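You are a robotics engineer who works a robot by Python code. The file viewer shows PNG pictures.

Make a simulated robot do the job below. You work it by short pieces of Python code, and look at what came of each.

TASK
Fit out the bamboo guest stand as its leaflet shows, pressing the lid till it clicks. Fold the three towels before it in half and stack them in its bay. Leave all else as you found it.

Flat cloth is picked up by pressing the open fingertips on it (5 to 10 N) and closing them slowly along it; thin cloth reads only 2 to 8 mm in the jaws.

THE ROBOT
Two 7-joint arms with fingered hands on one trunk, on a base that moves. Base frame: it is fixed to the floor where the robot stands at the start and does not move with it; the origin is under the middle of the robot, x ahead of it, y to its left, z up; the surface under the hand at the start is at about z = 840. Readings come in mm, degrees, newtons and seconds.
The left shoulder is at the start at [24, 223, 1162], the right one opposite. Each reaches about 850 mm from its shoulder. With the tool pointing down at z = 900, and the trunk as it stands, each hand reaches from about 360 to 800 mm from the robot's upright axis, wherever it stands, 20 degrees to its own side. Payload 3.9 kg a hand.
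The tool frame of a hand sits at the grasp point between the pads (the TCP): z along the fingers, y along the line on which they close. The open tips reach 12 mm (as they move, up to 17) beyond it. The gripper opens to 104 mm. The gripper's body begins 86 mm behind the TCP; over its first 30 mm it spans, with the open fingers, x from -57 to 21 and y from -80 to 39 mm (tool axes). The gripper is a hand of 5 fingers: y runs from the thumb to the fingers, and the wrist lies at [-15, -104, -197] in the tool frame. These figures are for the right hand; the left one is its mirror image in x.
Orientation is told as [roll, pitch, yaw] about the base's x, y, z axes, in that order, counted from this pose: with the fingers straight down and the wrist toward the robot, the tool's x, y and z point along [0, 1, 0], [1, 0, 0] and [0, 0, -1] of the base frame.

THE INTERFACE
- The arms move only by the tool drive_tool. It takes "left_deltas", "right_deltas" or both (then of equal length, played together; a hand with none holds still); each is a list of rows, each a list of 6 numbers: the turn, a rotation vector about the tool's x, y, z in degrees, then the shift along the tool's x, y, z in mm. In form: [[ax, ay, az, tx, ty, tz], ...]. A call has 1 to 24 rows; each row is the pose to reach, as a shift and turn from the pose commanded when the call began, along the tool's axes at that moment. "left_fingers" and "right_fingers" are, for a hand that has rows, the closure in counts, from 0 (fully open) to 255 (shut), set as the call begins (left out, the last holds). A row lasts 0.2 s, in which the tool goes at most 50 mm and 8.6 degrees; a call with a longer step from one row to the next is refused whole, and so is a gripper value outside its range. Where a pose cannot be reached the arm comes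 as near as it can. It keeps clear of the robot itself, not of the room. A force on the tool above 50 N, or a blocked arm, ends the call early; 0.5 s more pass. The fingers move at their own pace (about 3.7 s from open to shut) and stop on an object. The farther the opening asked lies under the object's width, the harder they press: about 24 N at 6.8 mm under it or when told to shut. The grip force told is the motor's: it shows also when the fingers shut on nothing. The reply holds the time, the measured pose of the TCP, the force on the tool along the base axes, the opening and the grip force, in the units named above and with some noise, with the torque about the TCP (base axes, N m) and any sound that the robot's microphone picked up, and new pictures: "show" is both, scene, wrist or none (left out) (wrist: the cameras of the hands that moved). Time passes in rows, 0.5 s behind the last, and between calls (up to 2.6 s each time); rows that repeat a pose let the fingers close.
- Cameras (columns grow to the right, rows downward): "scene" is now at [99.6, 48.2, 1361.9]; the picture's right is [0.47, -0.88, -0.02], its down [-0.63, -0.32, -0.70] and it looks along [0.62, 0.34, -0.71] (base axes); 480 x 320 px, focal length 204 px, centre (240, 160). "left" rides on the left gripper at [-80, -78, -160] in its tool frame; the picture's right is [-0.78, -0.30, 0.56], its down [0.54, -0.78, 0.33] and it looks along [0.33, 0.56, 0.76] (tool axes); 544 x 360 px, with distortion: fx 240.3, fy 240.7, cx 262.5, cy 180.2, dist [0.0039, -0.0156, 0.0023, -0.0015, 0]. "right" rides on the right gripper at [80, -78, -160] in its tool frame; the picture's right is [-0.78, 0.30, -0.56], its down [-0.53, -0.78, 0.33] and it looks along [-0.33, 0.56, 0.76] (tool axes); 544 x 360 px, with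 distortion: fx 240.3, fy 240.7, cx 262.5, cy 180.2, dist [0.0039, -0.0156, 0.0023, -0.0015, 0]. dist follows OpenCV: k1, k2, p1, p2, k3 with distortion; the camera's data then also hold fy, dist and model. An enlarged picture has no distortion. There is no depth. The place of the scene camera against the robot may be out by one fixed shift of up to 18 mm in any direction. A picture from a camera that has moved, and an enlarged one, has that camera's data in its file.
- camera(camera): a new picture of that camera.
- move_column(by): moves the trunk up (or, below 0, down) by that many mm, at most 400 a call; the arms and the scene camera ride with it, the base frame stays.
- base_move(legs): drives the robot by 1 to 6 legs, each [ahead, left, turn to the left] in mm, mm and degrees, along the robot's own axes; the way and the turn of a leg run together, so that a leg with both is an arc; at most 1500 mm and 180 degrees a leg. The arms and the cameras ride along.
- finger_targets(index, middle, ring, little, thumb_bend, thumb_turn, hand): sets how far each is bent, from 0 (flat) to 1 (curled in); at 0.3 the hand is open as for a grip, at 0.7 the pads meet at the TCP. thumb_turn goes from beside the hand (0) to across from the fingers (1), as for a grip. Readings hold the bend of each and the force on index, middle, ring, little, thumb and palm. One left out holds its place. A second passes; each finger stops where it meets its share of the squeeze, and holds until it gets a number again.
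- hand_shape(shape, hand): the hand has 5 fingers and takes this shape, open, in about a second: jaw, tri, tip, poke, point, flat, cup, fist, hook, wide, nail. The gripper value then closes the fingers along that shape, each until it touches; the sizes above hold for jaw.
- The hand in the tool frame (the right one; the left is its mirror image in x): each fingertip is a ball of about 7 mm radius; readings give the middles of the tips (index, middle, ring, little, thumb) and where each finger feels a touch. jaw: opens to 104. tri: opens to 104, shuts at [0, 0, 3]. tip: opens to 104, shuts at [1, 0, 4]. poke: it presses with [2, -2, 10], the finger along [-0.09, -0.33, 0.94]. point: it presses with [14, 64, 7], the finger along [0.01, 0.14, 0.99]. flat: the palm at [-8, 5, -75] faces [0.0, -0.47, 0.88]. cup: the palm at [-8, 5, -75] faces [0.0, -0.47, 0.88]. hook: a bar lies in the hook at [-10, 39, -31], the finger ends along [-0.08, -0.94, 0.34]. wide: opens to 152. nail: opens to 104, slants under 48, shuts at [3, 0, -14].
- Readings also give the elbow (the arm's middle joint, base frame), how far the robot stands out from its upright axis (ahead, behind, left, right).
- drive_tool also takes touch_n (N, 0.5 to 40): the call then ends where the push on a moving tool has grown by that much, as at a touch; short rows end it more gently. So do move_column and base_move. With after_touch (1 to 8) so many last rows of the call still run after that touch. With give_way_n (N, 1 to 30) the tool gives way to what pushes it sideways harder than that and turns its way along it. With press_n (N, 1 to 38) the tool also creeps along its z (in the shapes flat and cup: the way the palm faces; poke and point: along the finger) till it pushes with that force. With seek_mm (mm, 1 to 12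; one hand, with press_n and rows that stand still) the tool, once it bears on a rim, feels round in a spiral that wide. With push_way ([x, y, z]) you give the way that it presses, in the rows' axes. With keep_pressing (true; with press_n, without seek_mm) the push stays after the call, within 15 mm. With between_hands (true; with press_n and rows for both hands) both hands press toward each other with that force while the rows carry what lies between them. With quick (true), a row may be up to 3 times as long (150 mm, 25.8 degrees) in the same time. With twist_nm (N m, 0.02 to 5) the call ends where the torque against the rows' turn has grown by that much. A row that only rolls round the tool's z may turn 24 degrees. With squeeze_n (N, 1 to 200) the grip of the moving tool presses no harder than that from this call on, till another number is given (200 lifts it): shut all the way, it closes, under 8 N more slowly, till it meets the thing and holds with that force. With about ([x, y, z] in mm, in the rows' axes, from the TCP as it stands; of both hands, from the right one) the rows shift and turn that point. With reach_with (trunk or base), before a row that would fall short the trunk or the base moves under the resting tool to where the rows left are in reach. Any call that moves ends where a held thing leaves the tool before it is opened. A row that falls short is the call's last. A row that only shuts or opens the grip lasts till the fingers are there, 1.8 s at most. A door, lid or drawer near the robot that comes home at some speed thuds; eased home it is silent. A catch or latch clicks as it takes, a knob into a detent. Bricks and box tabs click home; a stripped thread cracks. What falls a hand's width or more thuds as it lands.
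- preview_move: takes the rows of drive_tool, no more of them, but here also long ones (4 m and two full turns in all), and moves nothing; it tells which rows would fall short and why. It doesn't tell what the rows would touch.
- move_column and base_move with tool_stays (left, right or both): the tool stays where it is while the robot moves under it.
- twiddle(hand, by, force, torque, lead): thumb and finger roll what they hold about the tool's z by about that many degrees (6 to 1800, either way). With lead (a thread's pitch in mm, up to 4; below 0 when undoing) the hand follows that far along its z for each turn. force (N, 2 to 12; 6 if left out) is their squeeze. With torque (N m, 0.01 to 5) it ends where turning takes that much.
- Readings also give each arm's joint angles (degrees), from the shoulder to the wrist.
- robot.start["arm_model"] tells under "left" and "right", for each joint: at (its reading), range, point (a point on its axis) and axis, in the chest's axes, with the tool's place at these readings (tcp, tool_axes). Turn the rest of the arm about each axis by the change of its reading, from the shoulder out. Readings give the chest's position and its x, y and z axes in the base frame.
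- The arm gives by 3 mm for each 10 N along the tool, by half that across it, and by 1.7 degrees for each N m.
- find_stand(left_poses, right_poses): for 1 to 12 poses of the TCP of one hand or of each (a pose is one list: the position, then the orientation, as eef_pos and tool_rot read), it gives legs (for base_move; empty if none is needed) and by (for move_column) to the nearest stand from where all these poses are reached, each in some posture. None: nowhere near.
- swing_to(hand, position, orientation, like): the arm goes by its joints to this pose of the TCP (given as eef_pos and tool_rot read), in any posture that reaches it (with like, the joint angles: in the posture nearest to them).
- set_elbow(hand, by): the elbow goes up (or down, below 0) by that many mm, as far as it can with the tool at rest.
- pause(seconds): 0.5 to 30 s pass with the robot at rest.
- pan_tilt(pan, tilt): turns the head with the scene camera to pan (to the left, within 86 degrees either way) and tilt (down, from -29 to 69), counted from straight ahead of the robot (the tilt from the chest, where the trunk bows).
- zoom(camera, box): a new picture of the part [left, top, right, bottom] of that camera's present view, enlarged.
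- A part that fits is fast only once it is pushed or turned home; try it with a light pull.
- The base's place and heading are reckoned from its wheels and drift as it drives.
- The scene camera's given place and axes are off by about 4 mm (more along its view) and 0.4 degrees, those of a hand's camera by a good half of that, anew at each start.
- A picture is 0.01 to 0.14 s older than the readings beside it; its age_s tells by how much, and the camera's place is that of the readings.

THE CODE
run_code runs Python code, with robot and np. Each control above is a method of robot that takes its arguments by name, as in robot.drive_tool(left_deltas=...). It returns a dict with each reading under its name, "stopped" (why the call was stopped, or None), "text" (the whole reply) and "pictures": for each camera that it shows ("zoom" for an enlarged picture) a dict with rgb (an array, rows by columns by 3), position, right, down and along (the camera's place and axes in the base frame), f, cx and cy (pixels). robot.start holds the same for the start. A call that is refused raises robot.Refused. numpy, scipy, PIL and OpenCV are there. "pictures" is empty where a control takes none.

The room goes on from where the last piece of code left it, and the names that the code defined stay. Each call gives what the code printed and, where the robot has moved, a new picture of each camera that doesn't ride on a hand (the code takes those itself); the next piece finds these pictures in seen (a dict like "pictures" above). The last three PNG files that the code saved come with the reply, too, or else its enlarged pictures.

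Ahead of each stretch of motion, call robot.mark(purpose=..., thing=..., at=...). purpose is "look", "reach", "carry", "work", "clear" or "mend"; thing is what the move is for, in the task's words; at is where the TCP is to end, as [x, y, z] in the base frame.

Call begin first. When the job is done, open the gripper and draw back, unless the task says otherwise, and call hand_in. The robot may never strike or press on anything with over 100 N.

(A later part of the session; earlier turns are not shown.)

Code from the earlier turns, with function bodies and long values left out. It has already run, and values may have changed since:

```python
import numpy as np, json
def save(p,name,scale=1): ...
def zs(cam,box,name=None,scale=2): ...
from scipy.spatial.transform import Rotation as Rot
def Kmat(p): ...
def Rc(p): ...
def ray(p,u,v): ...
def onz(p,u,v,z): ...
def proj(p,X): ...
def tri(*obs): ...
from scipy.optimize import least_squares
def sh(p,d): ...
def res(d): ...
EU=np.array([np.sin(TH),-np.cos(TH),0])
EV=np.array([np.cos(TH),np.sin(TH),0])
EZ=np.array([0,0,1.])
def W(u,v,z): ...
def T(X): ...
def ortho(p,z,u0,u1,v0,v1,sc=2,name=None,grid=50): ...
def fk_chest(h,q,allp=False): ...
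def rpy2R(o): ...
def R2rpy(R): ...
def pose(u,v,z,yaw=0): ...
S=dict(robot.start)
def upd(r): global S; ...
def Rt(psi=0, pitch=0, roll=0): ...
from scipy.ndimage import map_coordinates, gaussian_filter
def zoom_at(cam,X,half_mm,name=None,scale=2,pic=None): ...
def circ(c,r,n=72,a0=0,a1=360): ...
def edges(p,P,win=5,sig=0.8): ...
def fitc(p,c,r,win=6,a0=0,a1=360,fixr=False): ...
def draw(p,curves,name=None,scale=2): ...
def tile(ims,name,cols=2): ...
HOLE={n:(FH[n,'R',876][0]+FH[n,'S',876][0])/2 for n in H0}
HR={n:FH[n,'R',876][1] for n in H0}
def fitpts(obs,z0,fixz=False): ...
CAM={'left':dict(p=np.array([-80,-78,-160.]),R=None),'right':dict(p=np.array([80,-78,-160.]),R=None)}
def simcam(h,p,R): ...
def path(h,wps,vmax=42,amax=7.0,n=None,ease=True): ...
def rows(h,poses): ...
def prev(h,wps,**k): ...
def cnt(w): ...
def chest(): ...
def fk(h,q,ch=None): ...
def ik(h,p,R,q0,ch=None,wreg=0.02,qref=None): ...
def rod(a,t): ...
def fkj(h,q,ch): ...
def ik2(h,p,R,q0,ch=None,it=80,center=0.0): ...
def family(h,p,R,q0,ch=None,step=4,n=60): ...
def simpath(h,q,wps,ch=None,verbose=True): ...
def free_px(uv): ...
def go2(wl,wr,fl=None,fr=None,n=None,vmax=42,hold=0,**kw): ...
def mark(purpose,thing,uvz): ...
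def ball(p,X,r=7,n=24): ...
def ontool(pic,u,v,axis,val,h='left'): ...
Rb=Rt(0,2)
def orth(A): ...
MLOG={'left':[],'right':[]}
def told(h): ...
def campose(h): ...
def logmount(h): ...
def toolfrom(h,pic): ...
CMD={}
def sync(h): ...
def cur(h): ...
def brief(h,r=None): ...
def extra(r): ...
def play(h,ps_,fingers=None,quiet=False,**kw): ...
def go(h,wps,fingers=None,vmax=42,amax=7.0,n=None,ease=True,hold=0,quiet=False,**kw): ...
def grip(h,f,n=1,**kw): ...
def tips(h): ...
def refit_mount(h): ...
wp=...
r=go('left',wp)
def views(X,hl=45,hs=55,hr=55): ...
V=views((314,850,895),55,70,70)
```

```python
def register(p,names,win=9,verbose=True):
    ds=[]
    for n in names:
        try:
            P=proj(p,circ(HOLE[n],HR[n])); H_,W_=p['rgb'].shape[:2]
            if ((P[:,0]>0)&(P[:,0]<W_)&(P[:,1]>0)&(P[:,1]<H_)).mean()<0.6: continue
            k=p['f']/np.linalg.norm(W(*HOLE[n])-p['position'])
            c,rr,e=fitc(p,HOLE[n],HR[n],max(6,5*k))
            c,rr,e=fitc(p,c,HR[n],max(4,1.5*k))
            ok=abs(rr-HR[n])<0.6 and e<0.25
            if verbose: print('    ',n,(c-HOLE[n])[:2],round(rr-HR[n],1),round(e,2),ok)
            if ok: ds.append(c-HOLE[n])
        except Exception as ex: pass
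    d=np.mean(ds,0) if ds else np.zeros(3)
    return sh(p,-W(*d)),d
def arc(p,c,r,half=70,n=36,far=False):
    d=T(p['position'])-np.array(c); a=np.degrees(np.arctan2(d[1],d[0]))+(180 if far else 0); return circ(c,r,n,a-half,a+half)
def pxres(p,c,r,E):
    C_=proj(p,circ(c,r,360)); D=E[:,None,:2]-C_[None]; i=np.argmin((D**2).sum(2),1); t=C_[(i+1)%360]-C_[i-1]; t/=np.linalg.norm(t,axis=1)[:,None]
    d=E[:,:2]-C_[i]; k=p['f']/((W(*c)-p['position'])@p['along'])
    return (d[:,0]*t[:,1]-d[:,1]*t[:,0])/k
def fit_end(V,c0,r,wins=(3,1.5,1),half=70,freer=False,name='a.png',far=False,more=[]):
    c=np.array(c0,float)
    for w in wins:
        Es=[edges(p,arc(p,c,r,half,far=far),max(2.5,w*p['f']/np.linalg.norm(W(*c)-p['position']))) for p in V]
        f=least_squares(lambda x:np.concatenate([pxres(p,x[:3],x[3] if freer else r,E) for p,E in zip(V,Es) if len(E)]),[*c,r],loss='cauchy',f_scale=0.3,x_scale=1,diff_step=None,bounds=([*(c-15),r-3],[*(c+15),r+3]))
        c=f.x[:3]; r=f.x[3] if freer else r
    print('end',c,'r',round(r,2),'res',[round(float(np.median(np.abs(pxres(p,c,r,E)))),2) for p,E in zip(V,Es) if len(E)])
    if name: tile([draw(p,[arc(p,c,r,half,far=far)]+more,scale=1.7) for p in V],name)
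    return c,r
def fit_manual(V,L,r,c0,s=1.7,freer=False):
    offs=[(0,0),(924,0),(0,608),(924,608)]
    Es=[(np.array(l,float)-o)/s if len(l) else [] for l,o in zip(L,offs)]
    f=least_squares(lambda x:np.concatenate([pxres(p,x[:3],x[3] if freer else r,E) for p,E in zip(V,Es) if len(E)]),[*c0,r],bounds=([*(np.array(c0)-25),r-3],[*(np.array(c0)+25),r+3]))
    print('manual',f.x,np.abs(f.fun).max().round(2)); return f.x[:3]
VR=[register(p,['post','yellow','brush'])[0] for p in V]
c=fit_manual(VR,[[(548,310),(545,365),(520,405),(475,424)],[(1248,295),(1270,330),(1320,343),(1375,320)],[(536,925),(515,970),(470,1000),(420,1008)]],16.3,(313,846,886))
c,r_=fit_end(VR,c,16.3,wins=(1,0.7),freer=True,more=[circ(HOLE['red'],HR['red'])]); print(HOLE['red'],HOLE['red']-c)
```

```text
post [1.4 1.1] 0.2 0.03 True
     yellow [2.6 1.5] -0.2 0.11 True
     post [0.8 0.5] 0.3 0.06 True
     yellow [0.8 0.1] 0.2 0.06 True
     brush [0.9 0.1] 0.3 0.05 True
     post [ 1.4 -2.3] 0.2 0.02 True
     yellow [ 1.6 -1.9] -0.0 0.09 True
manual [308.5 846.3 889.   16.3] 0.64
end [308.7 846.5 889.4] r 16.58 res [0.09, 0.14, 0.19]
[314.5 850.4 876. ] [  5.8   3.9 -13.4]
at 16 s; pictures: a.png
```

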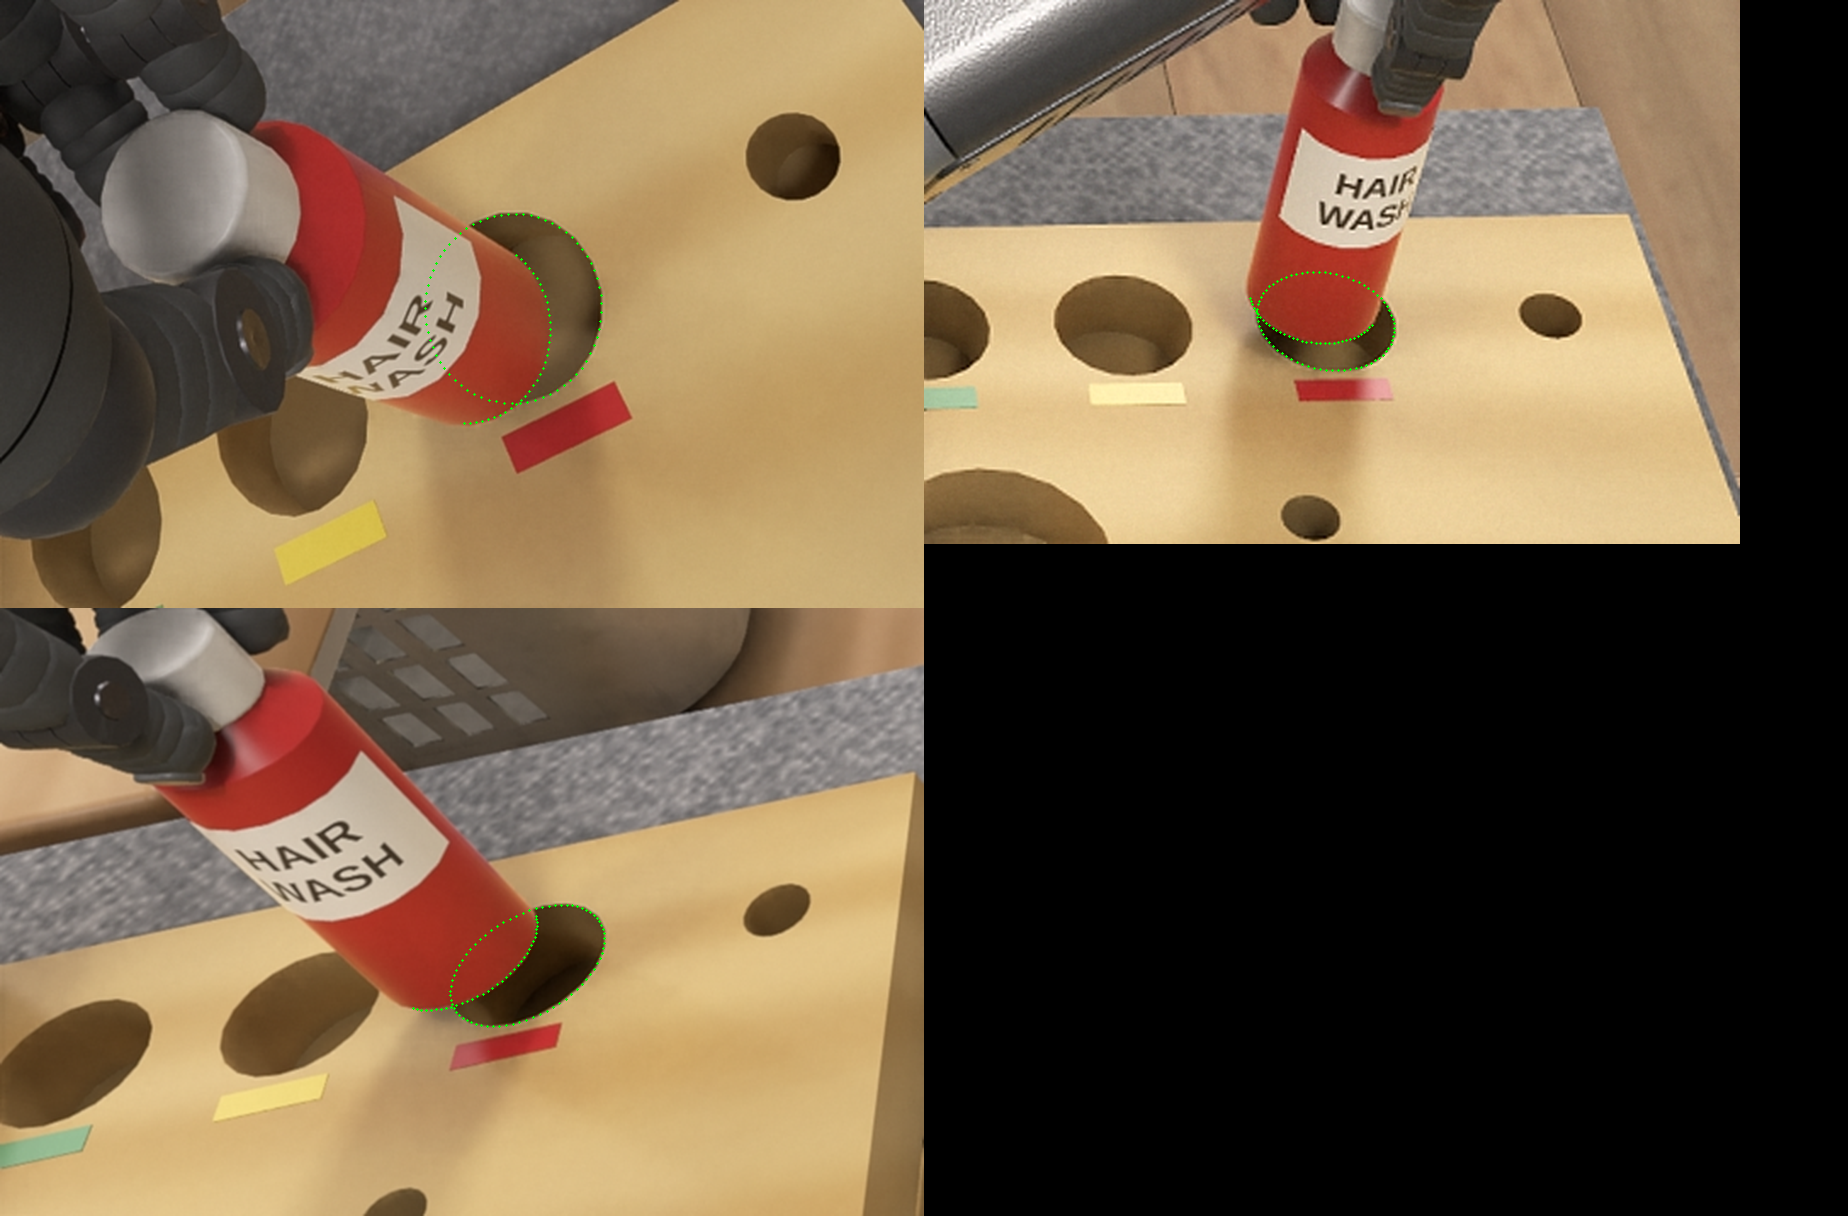

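```python
def aligned(foot,target,top=None,h='left',base=None):
    """new (uvz,R) so that the held thing's foot goes to target and its axis (foot->top) becomes upright"""
    p,R=base or cur(h); F=W(*foot); Q=np.eye(3)
    if top is not None:
        a=W(*top)-F; a/=np.linalg.norm(a); ax=np.cross(a,EZ); Q=Rot.from_rotvec(ax/(np.linalg.norm(ax)+1e-12)*np.arccos(np.clip(a[2],-1,1))).as_matrix()
    return (T(W(*target)+Q@(p-F)),Q@R)
m=toolfrom('left',campose('left'))
w=aligned(c,[*HOLE['red'][:2],880],top=(312.1,847.2,986),base=((m[0]+cur('left')[0])/2,cur('left')[1])); print(w[0])
mark('carry','red bottle',w[0])
r=go('left',[w],n=2)
V=views((314,850,895),55,70,70); VR=[register(p,['post','yellow','brush'])[0] for p in V]
c,r_=fit_end(VR,[*HOLE['red'][:2],880],16.5,wins=(2.5,1,0.7),more=[]); print(HOLE['red']-c)
```

```text
[318.8 851.9 974. ]
left t 17.2 uvz [318.6 849.2 972.5] rpy [-1.9 -2.1 -0.3] F [ 0.  -0.1 -0.5] M [0.01 0.01 0.01] w 13.4 ff 11.9 [4.1, 4.4, 0.0, 0.0, 8.1, 0.0] stop None
   cam-derived [318.7 849.2 972.3] cmd [318.8 851.9 974. ]
  > left_touch: [[-2.7, 12.0, 4.3], [8.0, 8.7, 3.5], -, -, [0.1, -11.5, 3.3]]
     post [1.7 0.9] 0.2 0.04 True
     yellow [3.1 1.5] -0.1 0.09 True
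     post [0.7 0.5] 0.3 0.05 True
     yellow [0.7 0.1] 0.2 0.05 True
     brush [0.8 0.1] 0.2 0.02 True
     post [ 1.4 -2.3] 0.2 0.05 True
     yellow [ 1.8 -1.8] 0.0 0.04 True
end [314.  848.9 879.5] r 16.5 res [0.06, 0.11, 0.1]
[ 0.6  1.5 -3.5]
at 17 s; pictures: scene, a.png
```

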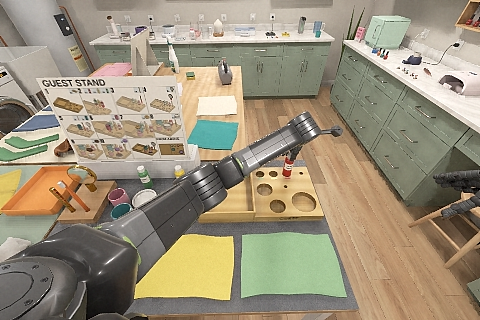

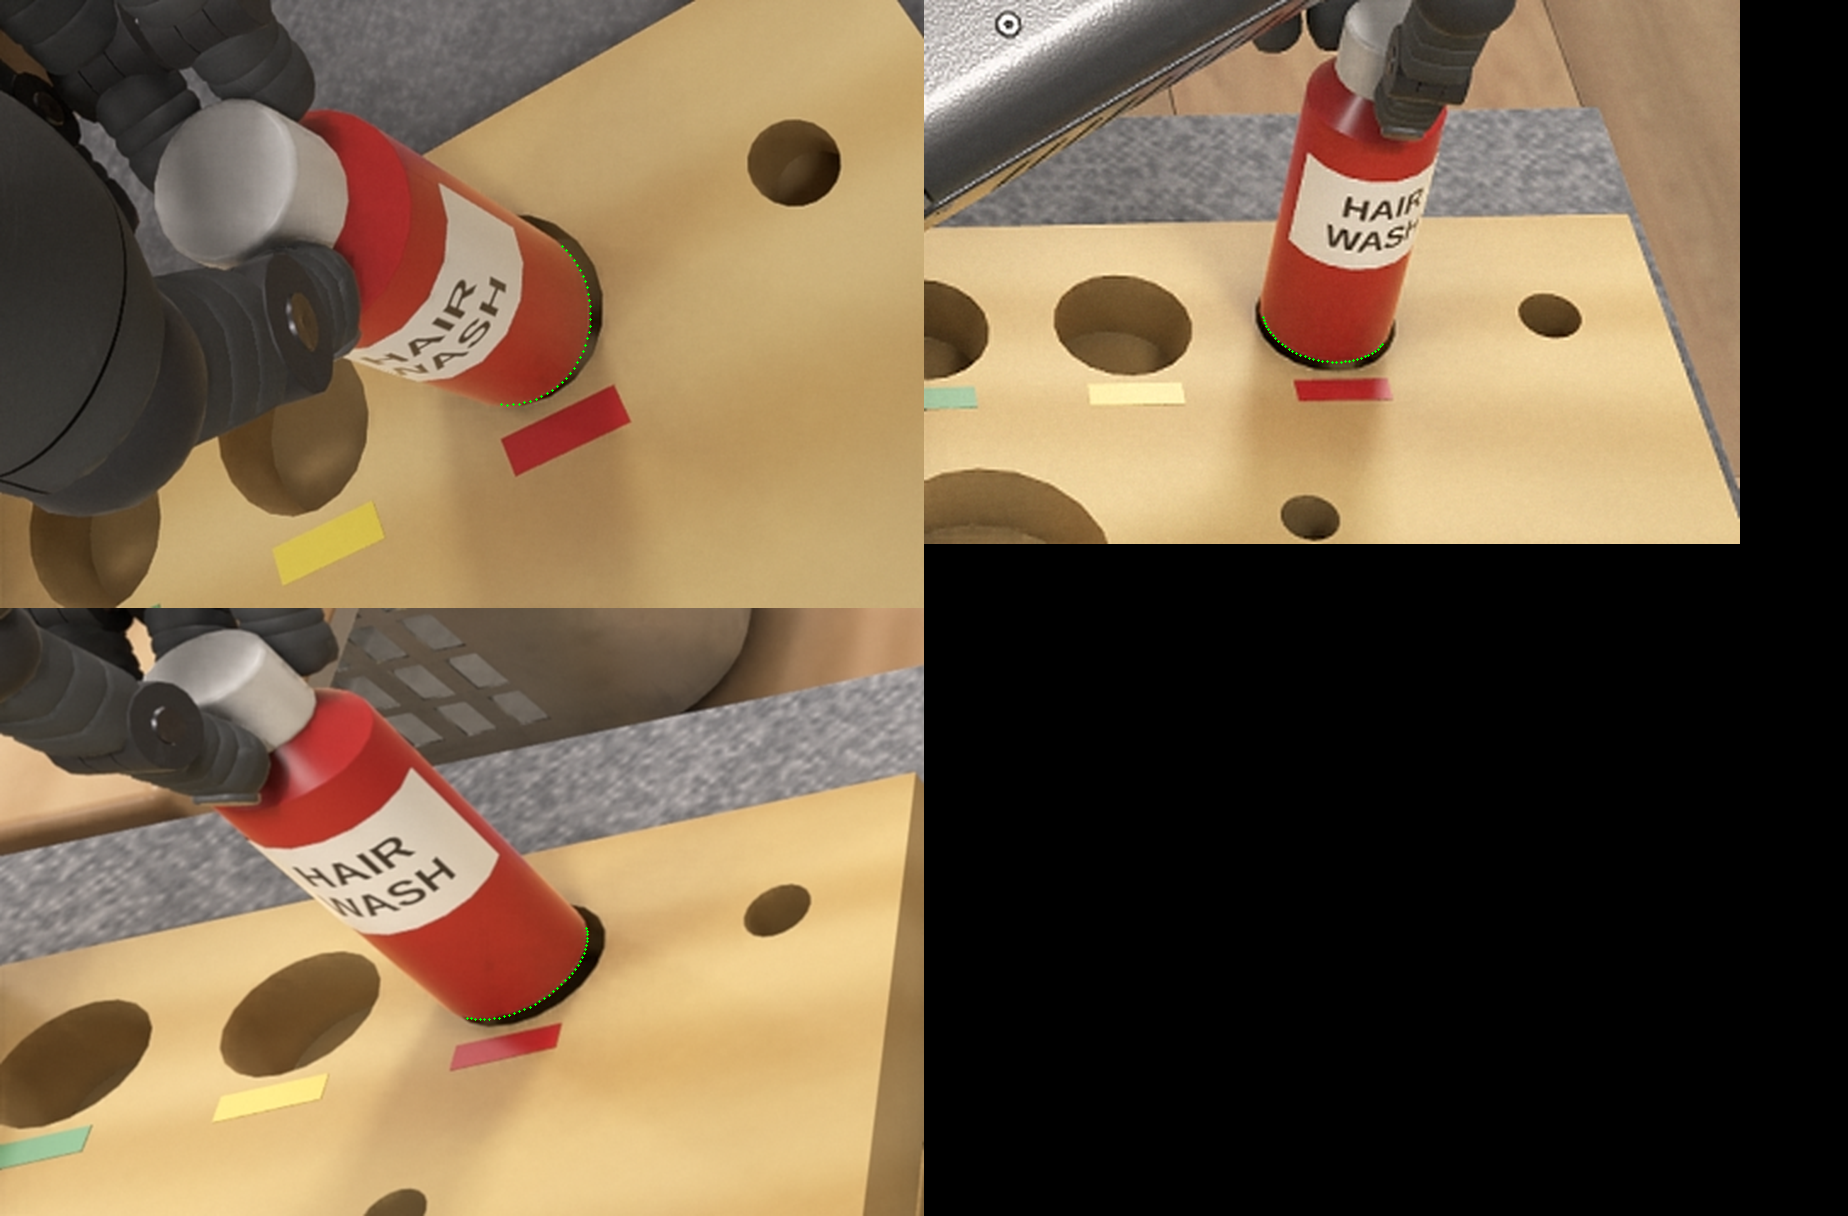

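```python
def rel(d,h='left'): return (T(cur(h)[0])+np.array(d,float),None)
def insert(dxy,depth,first=1.5,touch=4,h='left',step=5,**kw):
    p,R=cur(h); ps_=[(p+W(dxy[0],dxy[1],-first),R)]
    n=int(np.ceil((depth-first)/step)); 
    ps_+=[(p+W(dxy[0],dxy[1],-first-(depth-first)*(i+1)/n),R) for i in range(n)]
    return play(h,ps_,touch_n=touch,**kw)
sync('left'); mark('carry','red bottle',rel((0.6,1.5,-33.5))[0])
r=insert((0.6,1.5),37,touch=3)
V=views((314,850,895),55,70,70); tile([draw(p,[],scale=1.2) for p in V],'a.png',3)
```

```text
left t 18.5 uvz [320.1 850.6 969.9] rpy [-1.9 -2.  -0.3] F [-0.  -0.4  0.1] M [ 0.01 -0.03  0.01] w 13.2 ff 11.7 [5.9, 6.2, 0.0, 0.0, 11.3, 0.0] stop stopped in row 4 (left hand): the force on the tool changed by as much as was asked; the commanded pose now lies on the row's line, as far along as the tool got
   cam-derived [320.1 850.4 969.7] cmd [320.1 850.4 969.7]
  > left_touch: [[-4.4, 10.5, 3.7], [7.4, 10.4, 3.9], -, -, [-0.3, -11.1, 3.3]]
  > stopped in row 4 (left hand): the force on the tool changed by as much as was asked; the commanded pose now lies on the row's line, as far along as the tool got
at 18 s; pictures: scene, a.png
```

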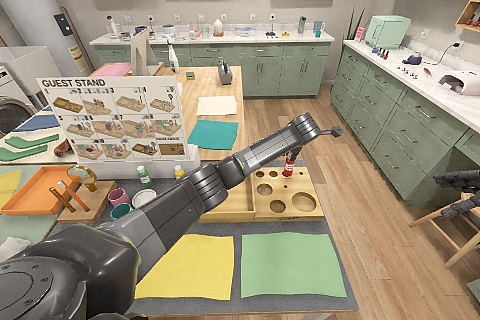

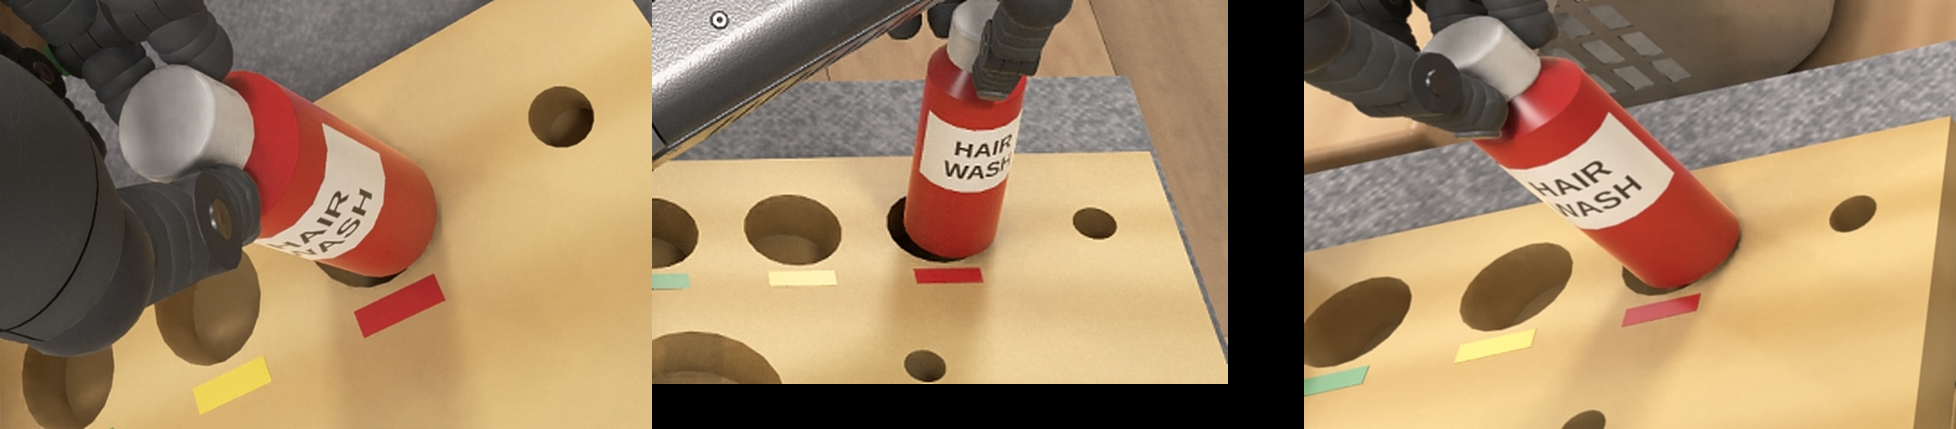

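```python
VR=[register(p,['post','yellow','brush'],verbose=False)[0] for p in V]
k=1.7/1.2
L=[[(436*k,205*k),(428*k,245*k),(400*k,272*k),(370*k,277*k)],[(924+(907-652)*k,235*k),(924+(925-652)*k,252*k),(924+(955-652)*k,258*k),(924+(988-652)*k,245*k)],[((1740-1304)*k,608+232*k),((1722-1304)*k,608+262*k),((1690-1304)*k,608+283*k),((1660-1304)*k,608+287*k)]]
c=fit_manual(VR,L,16.5,(319,851,877))
c,r_=fit_end(VR,c,16.5,wins=(1,0.7),more=[circ(HOLE['red'],HR['red'])]); print(HOLE['red']-c)
```

```text
manual [318.9 850.1 877.1  16.5] 0.53
end [319.4 850.  876.9] r 16.5 res [0.08, 0.18, 0.3]
[-4.9  0.5 -0.9]
at 18 s; pictures: a.png
```

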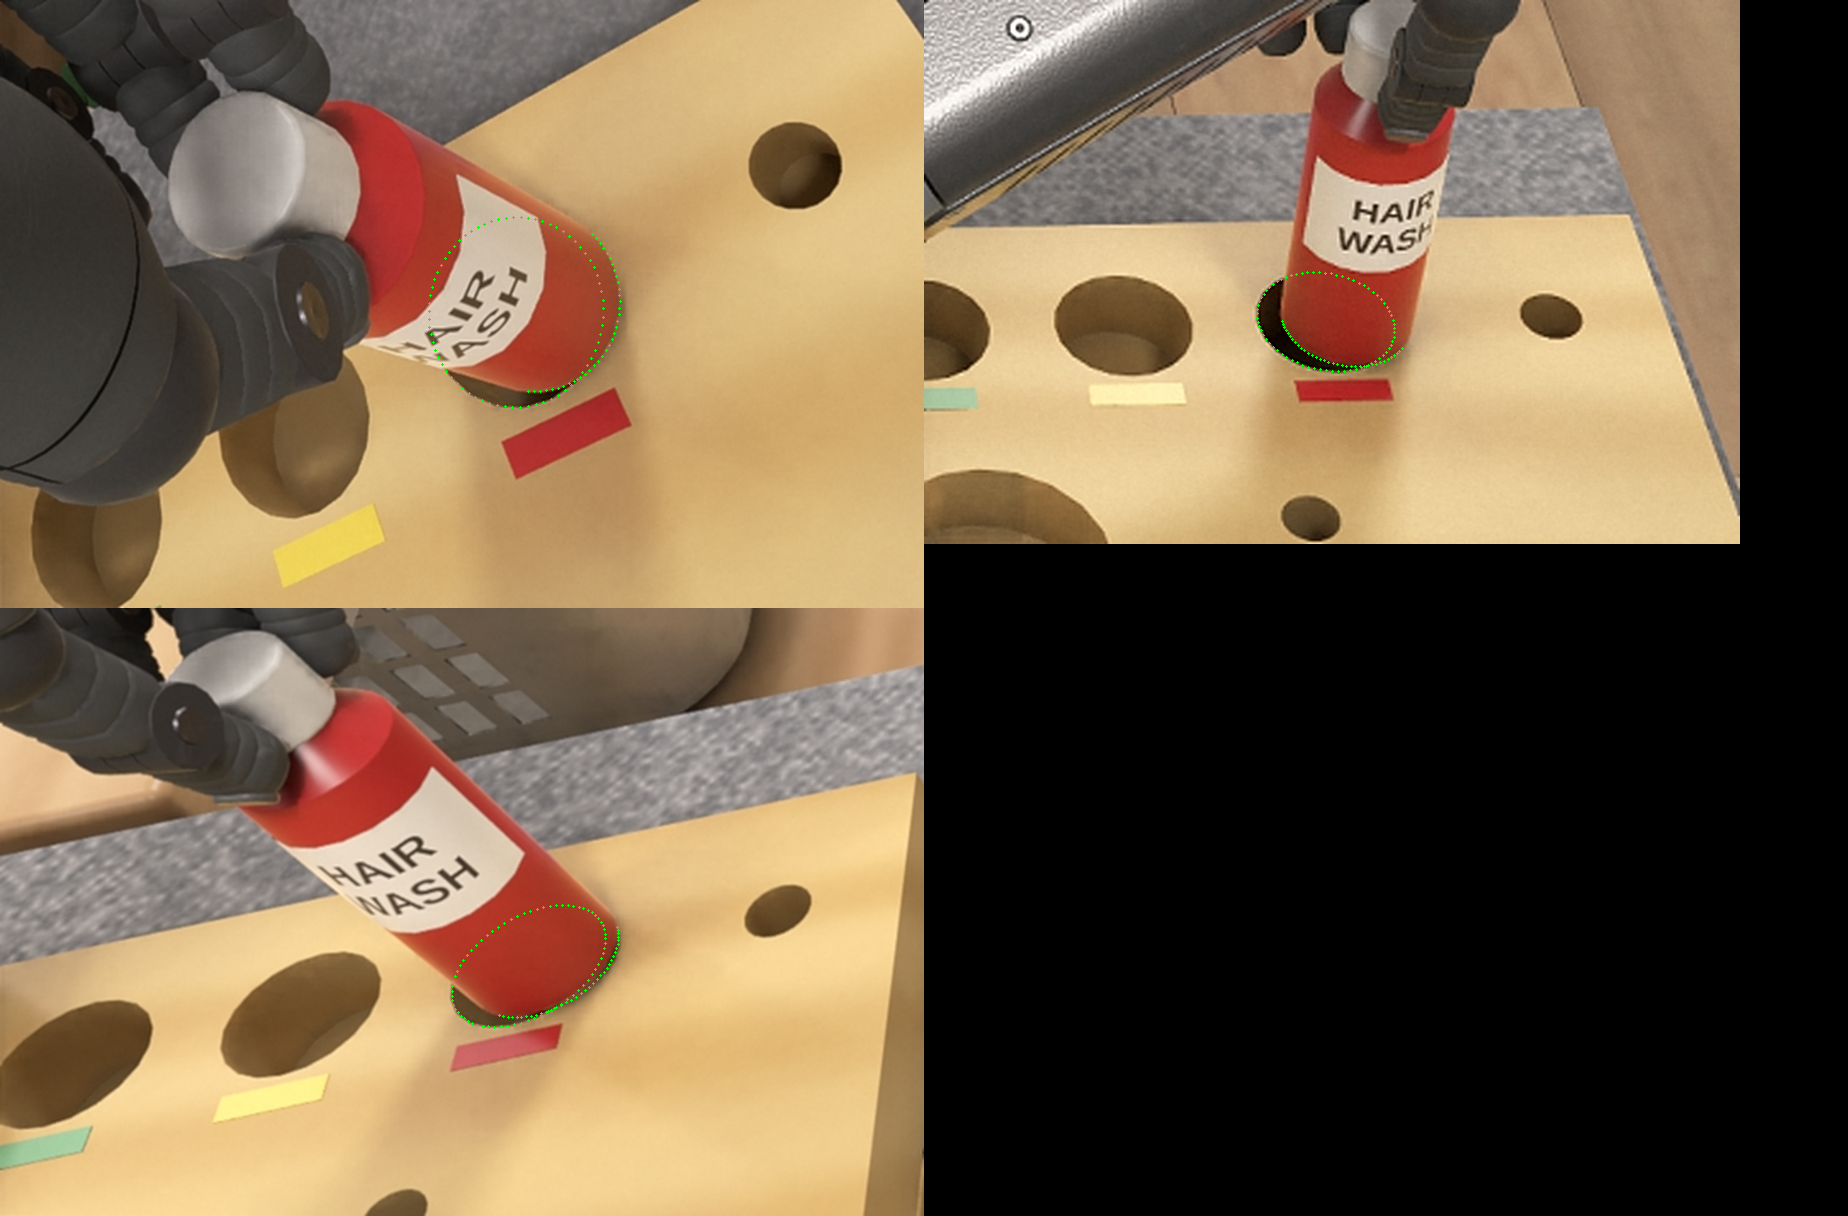

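```python
def insert2(w,depth,touch=3,h='left',step=5,settle=1,**kw):
    p=W(*w[0]); R=w[1] if w[1] is not None else cur(h)[1]; n=int(np.ceil(depth/step))
    ps_=[(p,R)]*(1+settle)+[(p-EZ*depth*(i+1)/n,R) for i in range(n)]
    return play(h,ps_,touch_n=touch,**kw)
sync('left'); w=aligned(c,[*HOLE['red'][:2],878.5],top=(316.4,850.4,973)); print(w[0])
mark('mend','red bottle',w[0]-[0,0,32])
r=insert2(w,36)
V=views((314,850,895),55,70,70); tile([draw(p,[],scale=1.2) for p in V],'a.png',3)
```

```text
[318.2 850.5 971.3]
left t 20.9 uvz [318.1 850.7 948.2] rpy [-0.1 -2.5 -0.3] F [ 0.  -0.4  1.4] M [0.02 0.02 0.02] w 13.4 ff 11.6 [6.1, 5.6, 0.1, 0.0, 11.5, 0.0] stop stopped in row 9 (left hand): the force on the tool changed by as much as was asked; the commanded pose now lies on the row's line, as far along as the tool got
   cam-derived [318.1 850.5 948. ] cmd [318.1 850.5 948. ]
  > left_touch: [[-3.9, 11.0, 3.8], [8.3, 9.2, 5.0], -, -, [0.1, -11.0, 3.6]]
  > stopped in row 9 (left hand): the force on the tool changed by as much as was asked; the commanded pose now lies on the row's line, as far along as the tool got
at 21 s; pictures: scene, a.png
```

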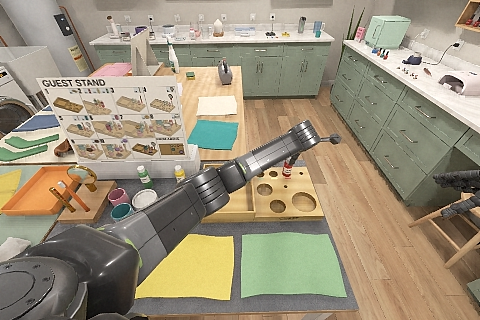

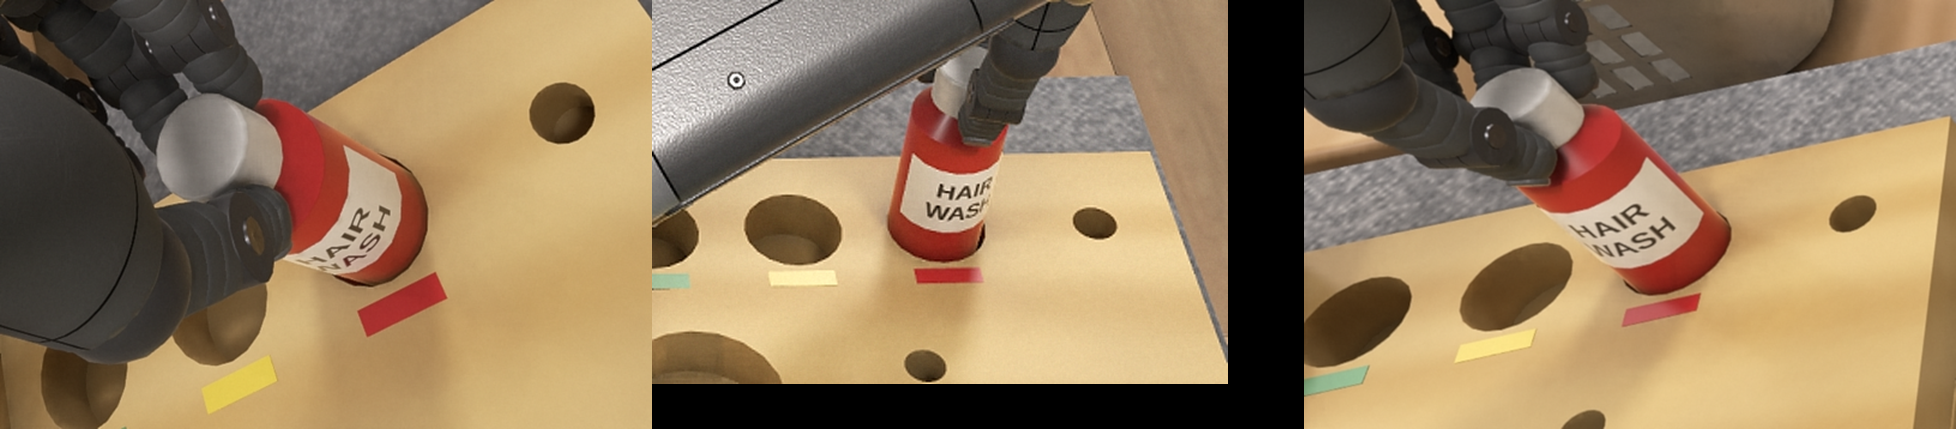

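```python
Zs=zoom_at('scene',W(290,775,876),105); Zs,_=register(Zs,['post','yellow','brush','jar'],verbose=False)
Zl=zs('left',[250,150,520,345]); Zl,_=register(Zl,['post','brush'],verbose=False)
for n in ('yellow','jar','dish','tumbler'):
    im=gaussian_filter(Zs['rgb'].astype(float),(0.7,0.7,0)).sum(2); zsx=np.arange(840,872,0.5); pr_=[]
    for z in zsx:
        uv=proj(Zs,arc(Zs,(*HOLE[n][:2],z),HR[n],20,far=True))-.5; pr_.append(map_coordinates(im,[uv[:,1],uv[:,0]],order=1).mean())
    g=np.abs(np.gradient(pr_)); print(n,zsx[np.argsort(-g)[:4]],g.max().round(1))
tile([draw(p,[arc(p,(*HOLE[n][:2],854),HR[n],40,8,far=True) for n in HOLE],scale=1.7) for p in (Zs,Zl)],'a.png')
```

```text
yellow [840.  840.5 854.  854.5] 23.0
jar [854.  854.5 853.5 855. ] 16.4
dish [854.5 855.  854.  853.5] 23.6
tumbler [854.  853.5 854.5 853. ] 9.2
at 21 s; pictures: a.png
```

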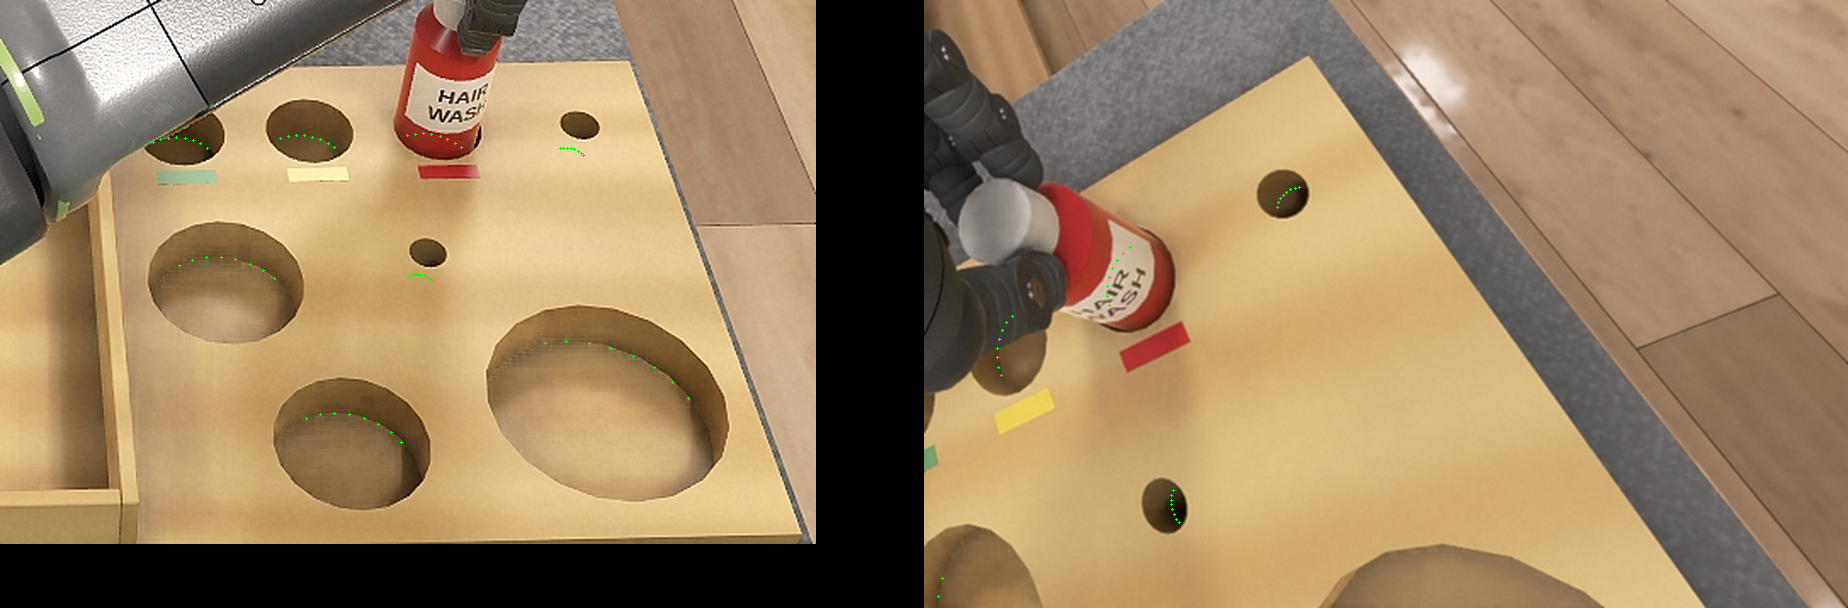

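```python
mark('clear','red bottle',(318,850,990))
r=grip('left',cnt(38)); sync('left')
Ry=Rt(0,11)
wp=[((318,849,985),Rt(0,3)),((270,835,1010),Rt(0,4)),((50,805,1015),Rt(0,8)),((-80,815,990),Ry),((-98,822,970),Ry)]
mark('reach','yellow bottle',wp[-1][0])
r=go('left',wp); print(S['left_joint angles'],T(S['left_elbow']))
ZL=zoom_at('left',W(-100,834,905),65); ZS=zoom_at('scene',W(-100,834,930),85)
tile([draw(p,[circ((-101,834,840),16.5),circ((-101,834,939),11.7)],scale=1.7) for p in (ZL,ZS)],'a.png')
pl4=campose('left'); save(pl4,'b.png',2.5)
```

```text
left t 22.3 uvz [317.8 850.6 947.7] rpy [-0.1 -2.5 -0.3] F [ 0.1 -0.2  0.2] M [0.02 0.   0.01] w 36.5 ff 0.0 [0.1, 0.0, 0.0, 0.0, 0.0, 0.0] stop None
  > left_mean force: [-0.13, -0.14, 0.62]
  > right_mean force: [-0.13, -0.07, 1.54]
   tips [[-6.0, 26.4, 4.5], [11.4, 26.7, 3.6], [26.4, 26.9, -0.2], [42.2, 27.5, -11.7], [0.2, -27.2, 3.3]]
left t 26.0 uvz [-98.1 821.4 970.6] rpy [  0.1 -10.8   0. ] F [-0.2 -0.5  0.2] M [ 0.   -0.06  0.  ] w 37.0 ff 0.1 [0.1, 0.0, 0.0, 0.1, 0.1, 0.1] stop None
   cam-derived [-98.  821.3 970.4] cmd [-98. 822. 970.]
[0.1, 82.5, -17.0, 111.6, 29.5, -54.6, 73.8] [-336.8  489.7 1217. ]
at 26 s; pictures: scene, a.png, b.png
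```

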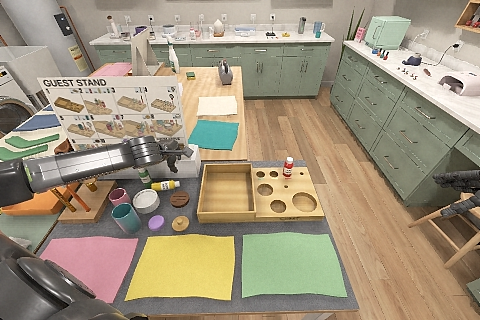

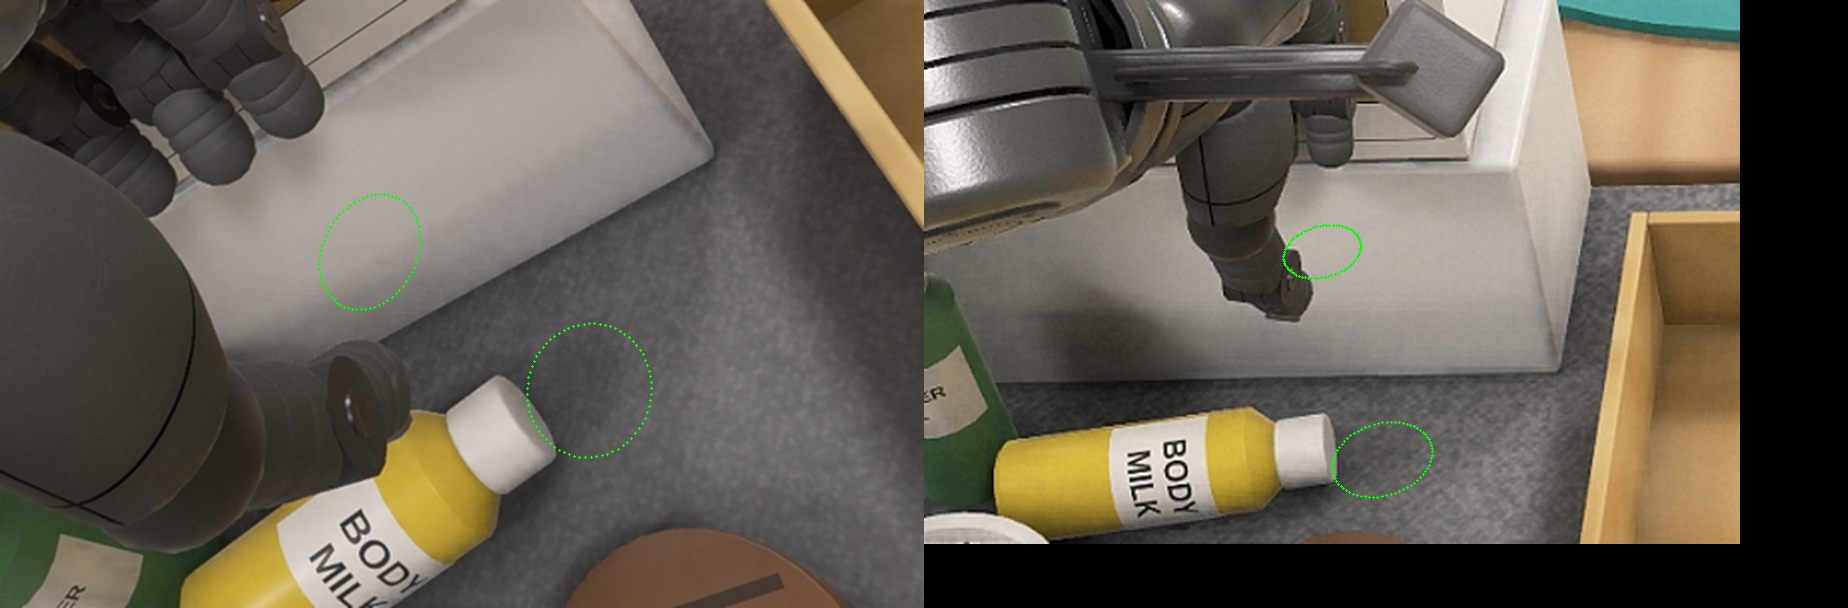

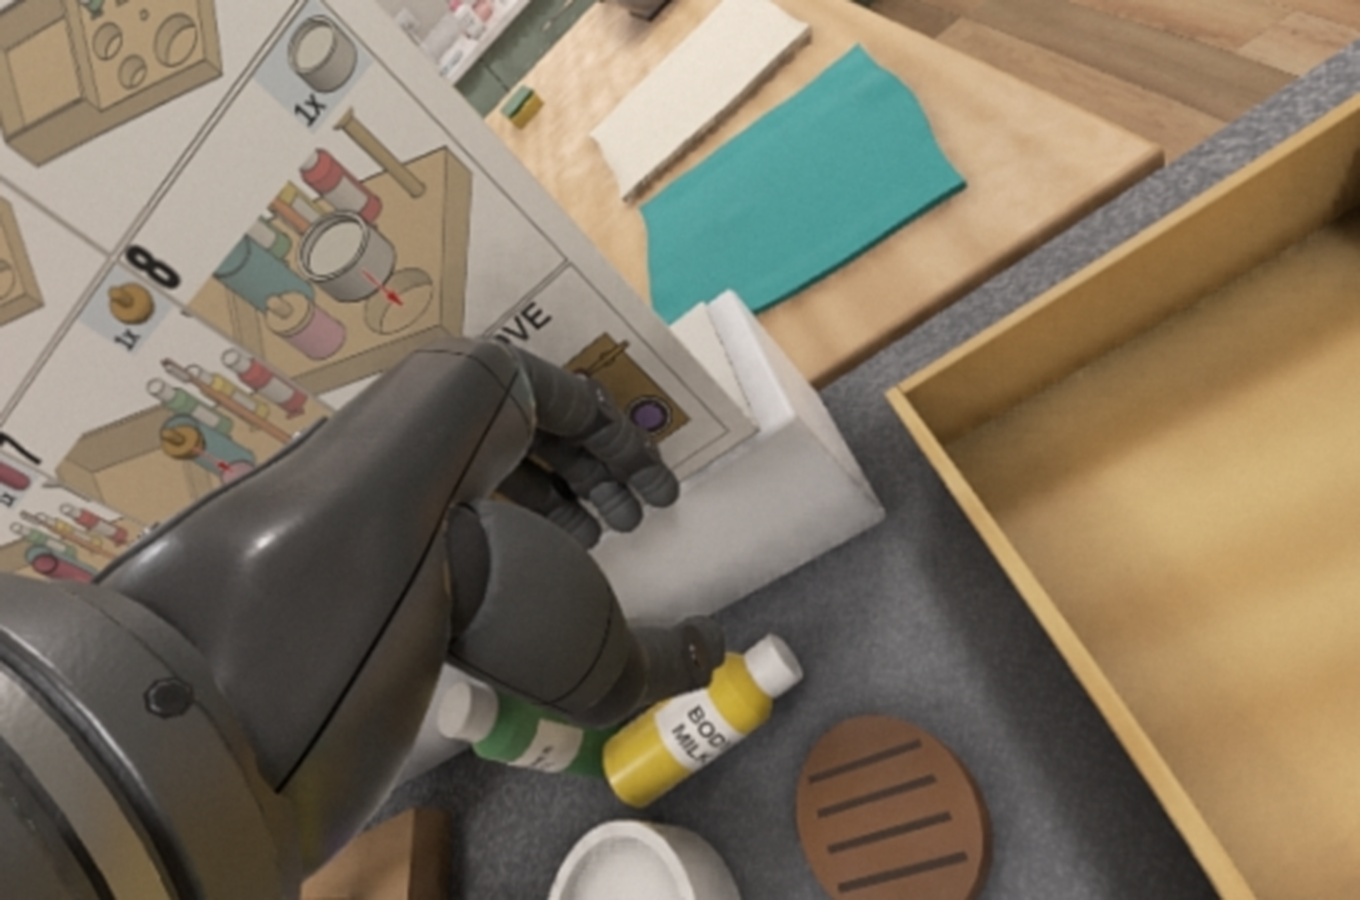

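```python
print(S['left_bend'])
ZS2=zoom_at('scene',W(-180,820,880),85); ZL2=zs('left',[160,215,400,360])
tile([draw(p,[circ((-238,836,840),16.5),circ((-238,836,939),11.7)],scale=1.7) for p in (ZL2,ZS2)],'a.png')
# lag simulation of the last move
q=np.array([58.,11,-46,60,12,-81,62]); q,e,P=ik2('left',W(318,850,948),Rt(0,2.5),q)
sv=CMD['left']; CMD['left']=(W(318,850,948),Rt(0,2.5)); pp=path('left',wp); CMD['left']=sv
Q=[q]
for p_,R_ in pp:
    q,e,P=ik2('left',p_,R_,q); Q.append(q)
Q=np.array(Q); print(Q.round())
tt=np.arange(0,len(Q)*0.2+1,0.01); Qi=np.stack([np.interp(tt,np.arange(len(Q))*0.2,Q[:,i]) for i in range(7)],1); x=Qi[0].copy()
for i,t in enumerate(tt):
    x+=(Qi[i]-x)*0.01/0.25
    if i%25==0: print(round(t,2),T(fkj('left',x,chest())[0]).round(),end='; ')
```

```text
[0.55, 0.55, 0.55, 0.56, 0.56, 1.0]
[[ 59.   9. -48.  58.  10. -80.  62.]
 [ 60.  10. -48.  60.  10. -83.  62.]
 [ 60.  12. -47.  67.  11. -88.  61.]
 [ 56.  19. -45.  79.  12. -93.  61.]
 [ 53.  25. -43.  88.  14. -95.  61.]
 [ 49.  31. -41.  96.  15. -96.  61.]
 [ 45.  37. -39. 103.  17. -95.  61.]
 [ 40.  44. -35. 108.  20. -94.  61.]
 [ 35.  51. -32. 113.  23. -91.  61.]
 [ 29.  58. -28. 115.  26. -86.  62.]
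 [ 21.  66. -23. 117.  29. -78.  64.]
 [ 11.  75. -18. 116.  31. -68.  68.]
 [  1.  82. -15. 114.  31. -58.  72.]
 [ -1.  82. -16. 111.  29. -54.  73.]]
0.0 [318. 850. 948.]; 0.25 [318. 850. 959.]; 0.5 [308. 847. 983.]; 0.75 [ 275.  839. 1000.]; 1.0 [ 232.  830. 1007.]; 1.25 [ 183.  822. 1010.]; 1.5 [ 133.  815. 1011.]; 1.75 [  82.  811. 1010.]; 2.0 [  30.  809. 1007.]; 2.25 [-23. 810. 999.]; 2.5 [-66. 815. 987.]; 2.75 [-87. 820. 976.]; 3.0 [-94. 821. 972.]; 3.25 [-97. 822. 971.]; 3.5 [-97. 822. 970.]; 3.75 [-98. 822. 970.];
at 26 s; pictures: a.png
```

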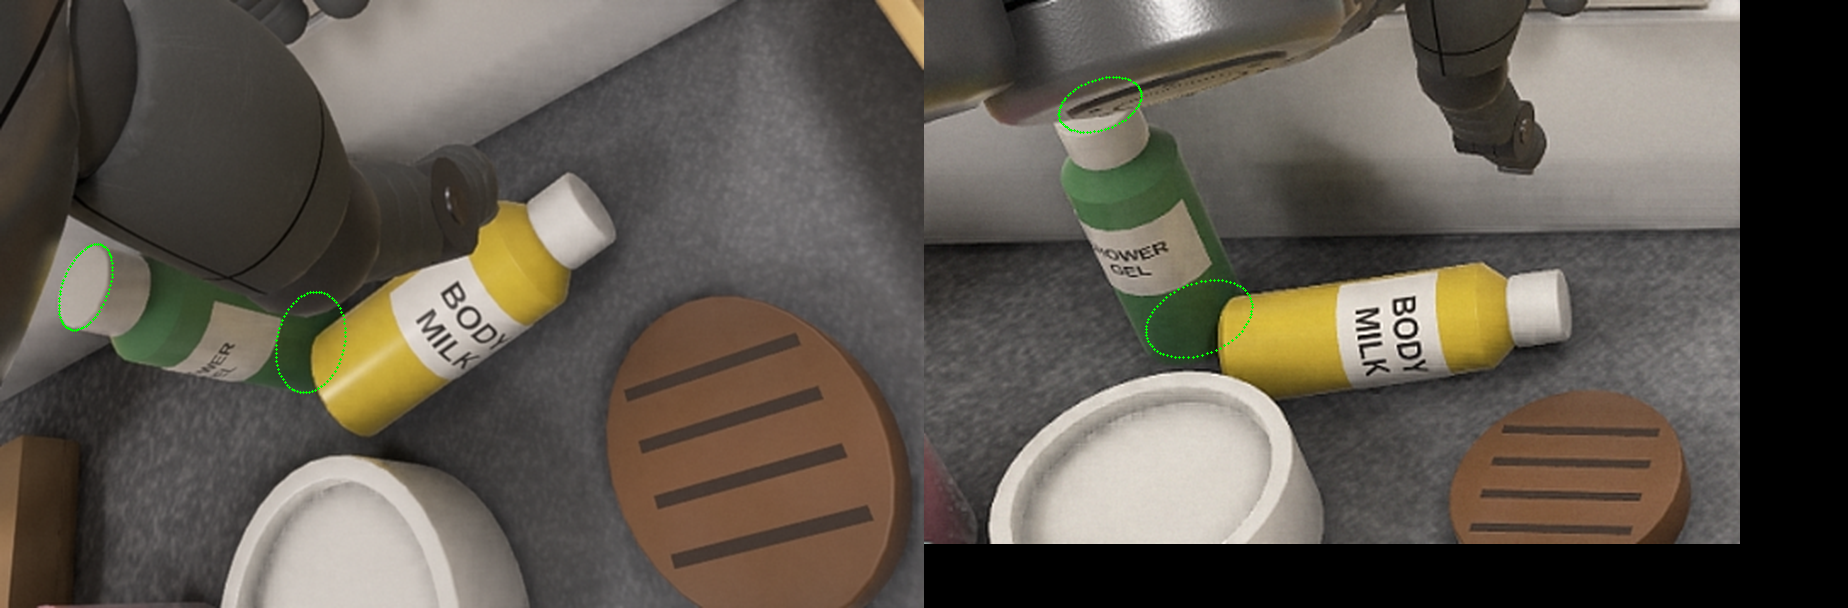

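```python
print(S['chest position'],S['chest axes'])
k=1.7
cap=tri((ZL2,590/k,207/k),(ZS2,(1560-924)/k,305/k)); print('cap end',T(cap[0]),cap[1])
print('S: cap end',T(onz(ZS2,(1560-924)/k,305/k,856.5)),'base',T(onz(ZS2,(1240-924)/k,350/k,856.5)),'label mid',T(onz(ZS2,(1395-924)/k,330/k,856.5)))
print('L: cap end',T(onz(ZL2,590/k,207/k,856.5)),'base',T(onz(ZL2,348/k,378/k,856.5)))
def lying(base,ang,s,r,n=30):
    a=np.cos(np.radians(ang))*EU+np.sin(np.radians(ang))*EV; b_=np.cross(EZ,a); t=np.linspace(0,2*np.pi,n,endpoint=False)
    return W(*base)+s*a+r*(np.cos(t)[:,None]*b_+np.sin(t)[:,None]*EZ)
bs=(-215,811,856.5); an=9.5
cv=[lying(bs,an,0,16.5),lying(bs,an,77,16.5),lying(bs,an,85,11.7),lying(bs,an,99,11.7),circ((-238,833,840),16.5),circ((-238,833,939),11.7)]
ZS3=zoom_at('scene',W(-180,820,880),65)
tile([draw(p,cv,scale=1.7) for p in (ZL2,ZS3)],'a.png')
```

```text
[206.5, -14.7, 1265.1] [[1.0, -0.0004, -0.0017], [0.0004, 1.0, -0.0006], [0.0017, 0.0006, 1.0]]
cap end [-116.4  830.   850.5] [0.7, 0.7]
S: cap end [-114.9  825.1  856.5] base [-212.1  808.6  856.5] label mid [-165.2  815.8  856.5]
L: cap end [-113.4  827.3  856.5] base [-210.9  812.3  856.5]
at 26 s; pictures: a.png
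```

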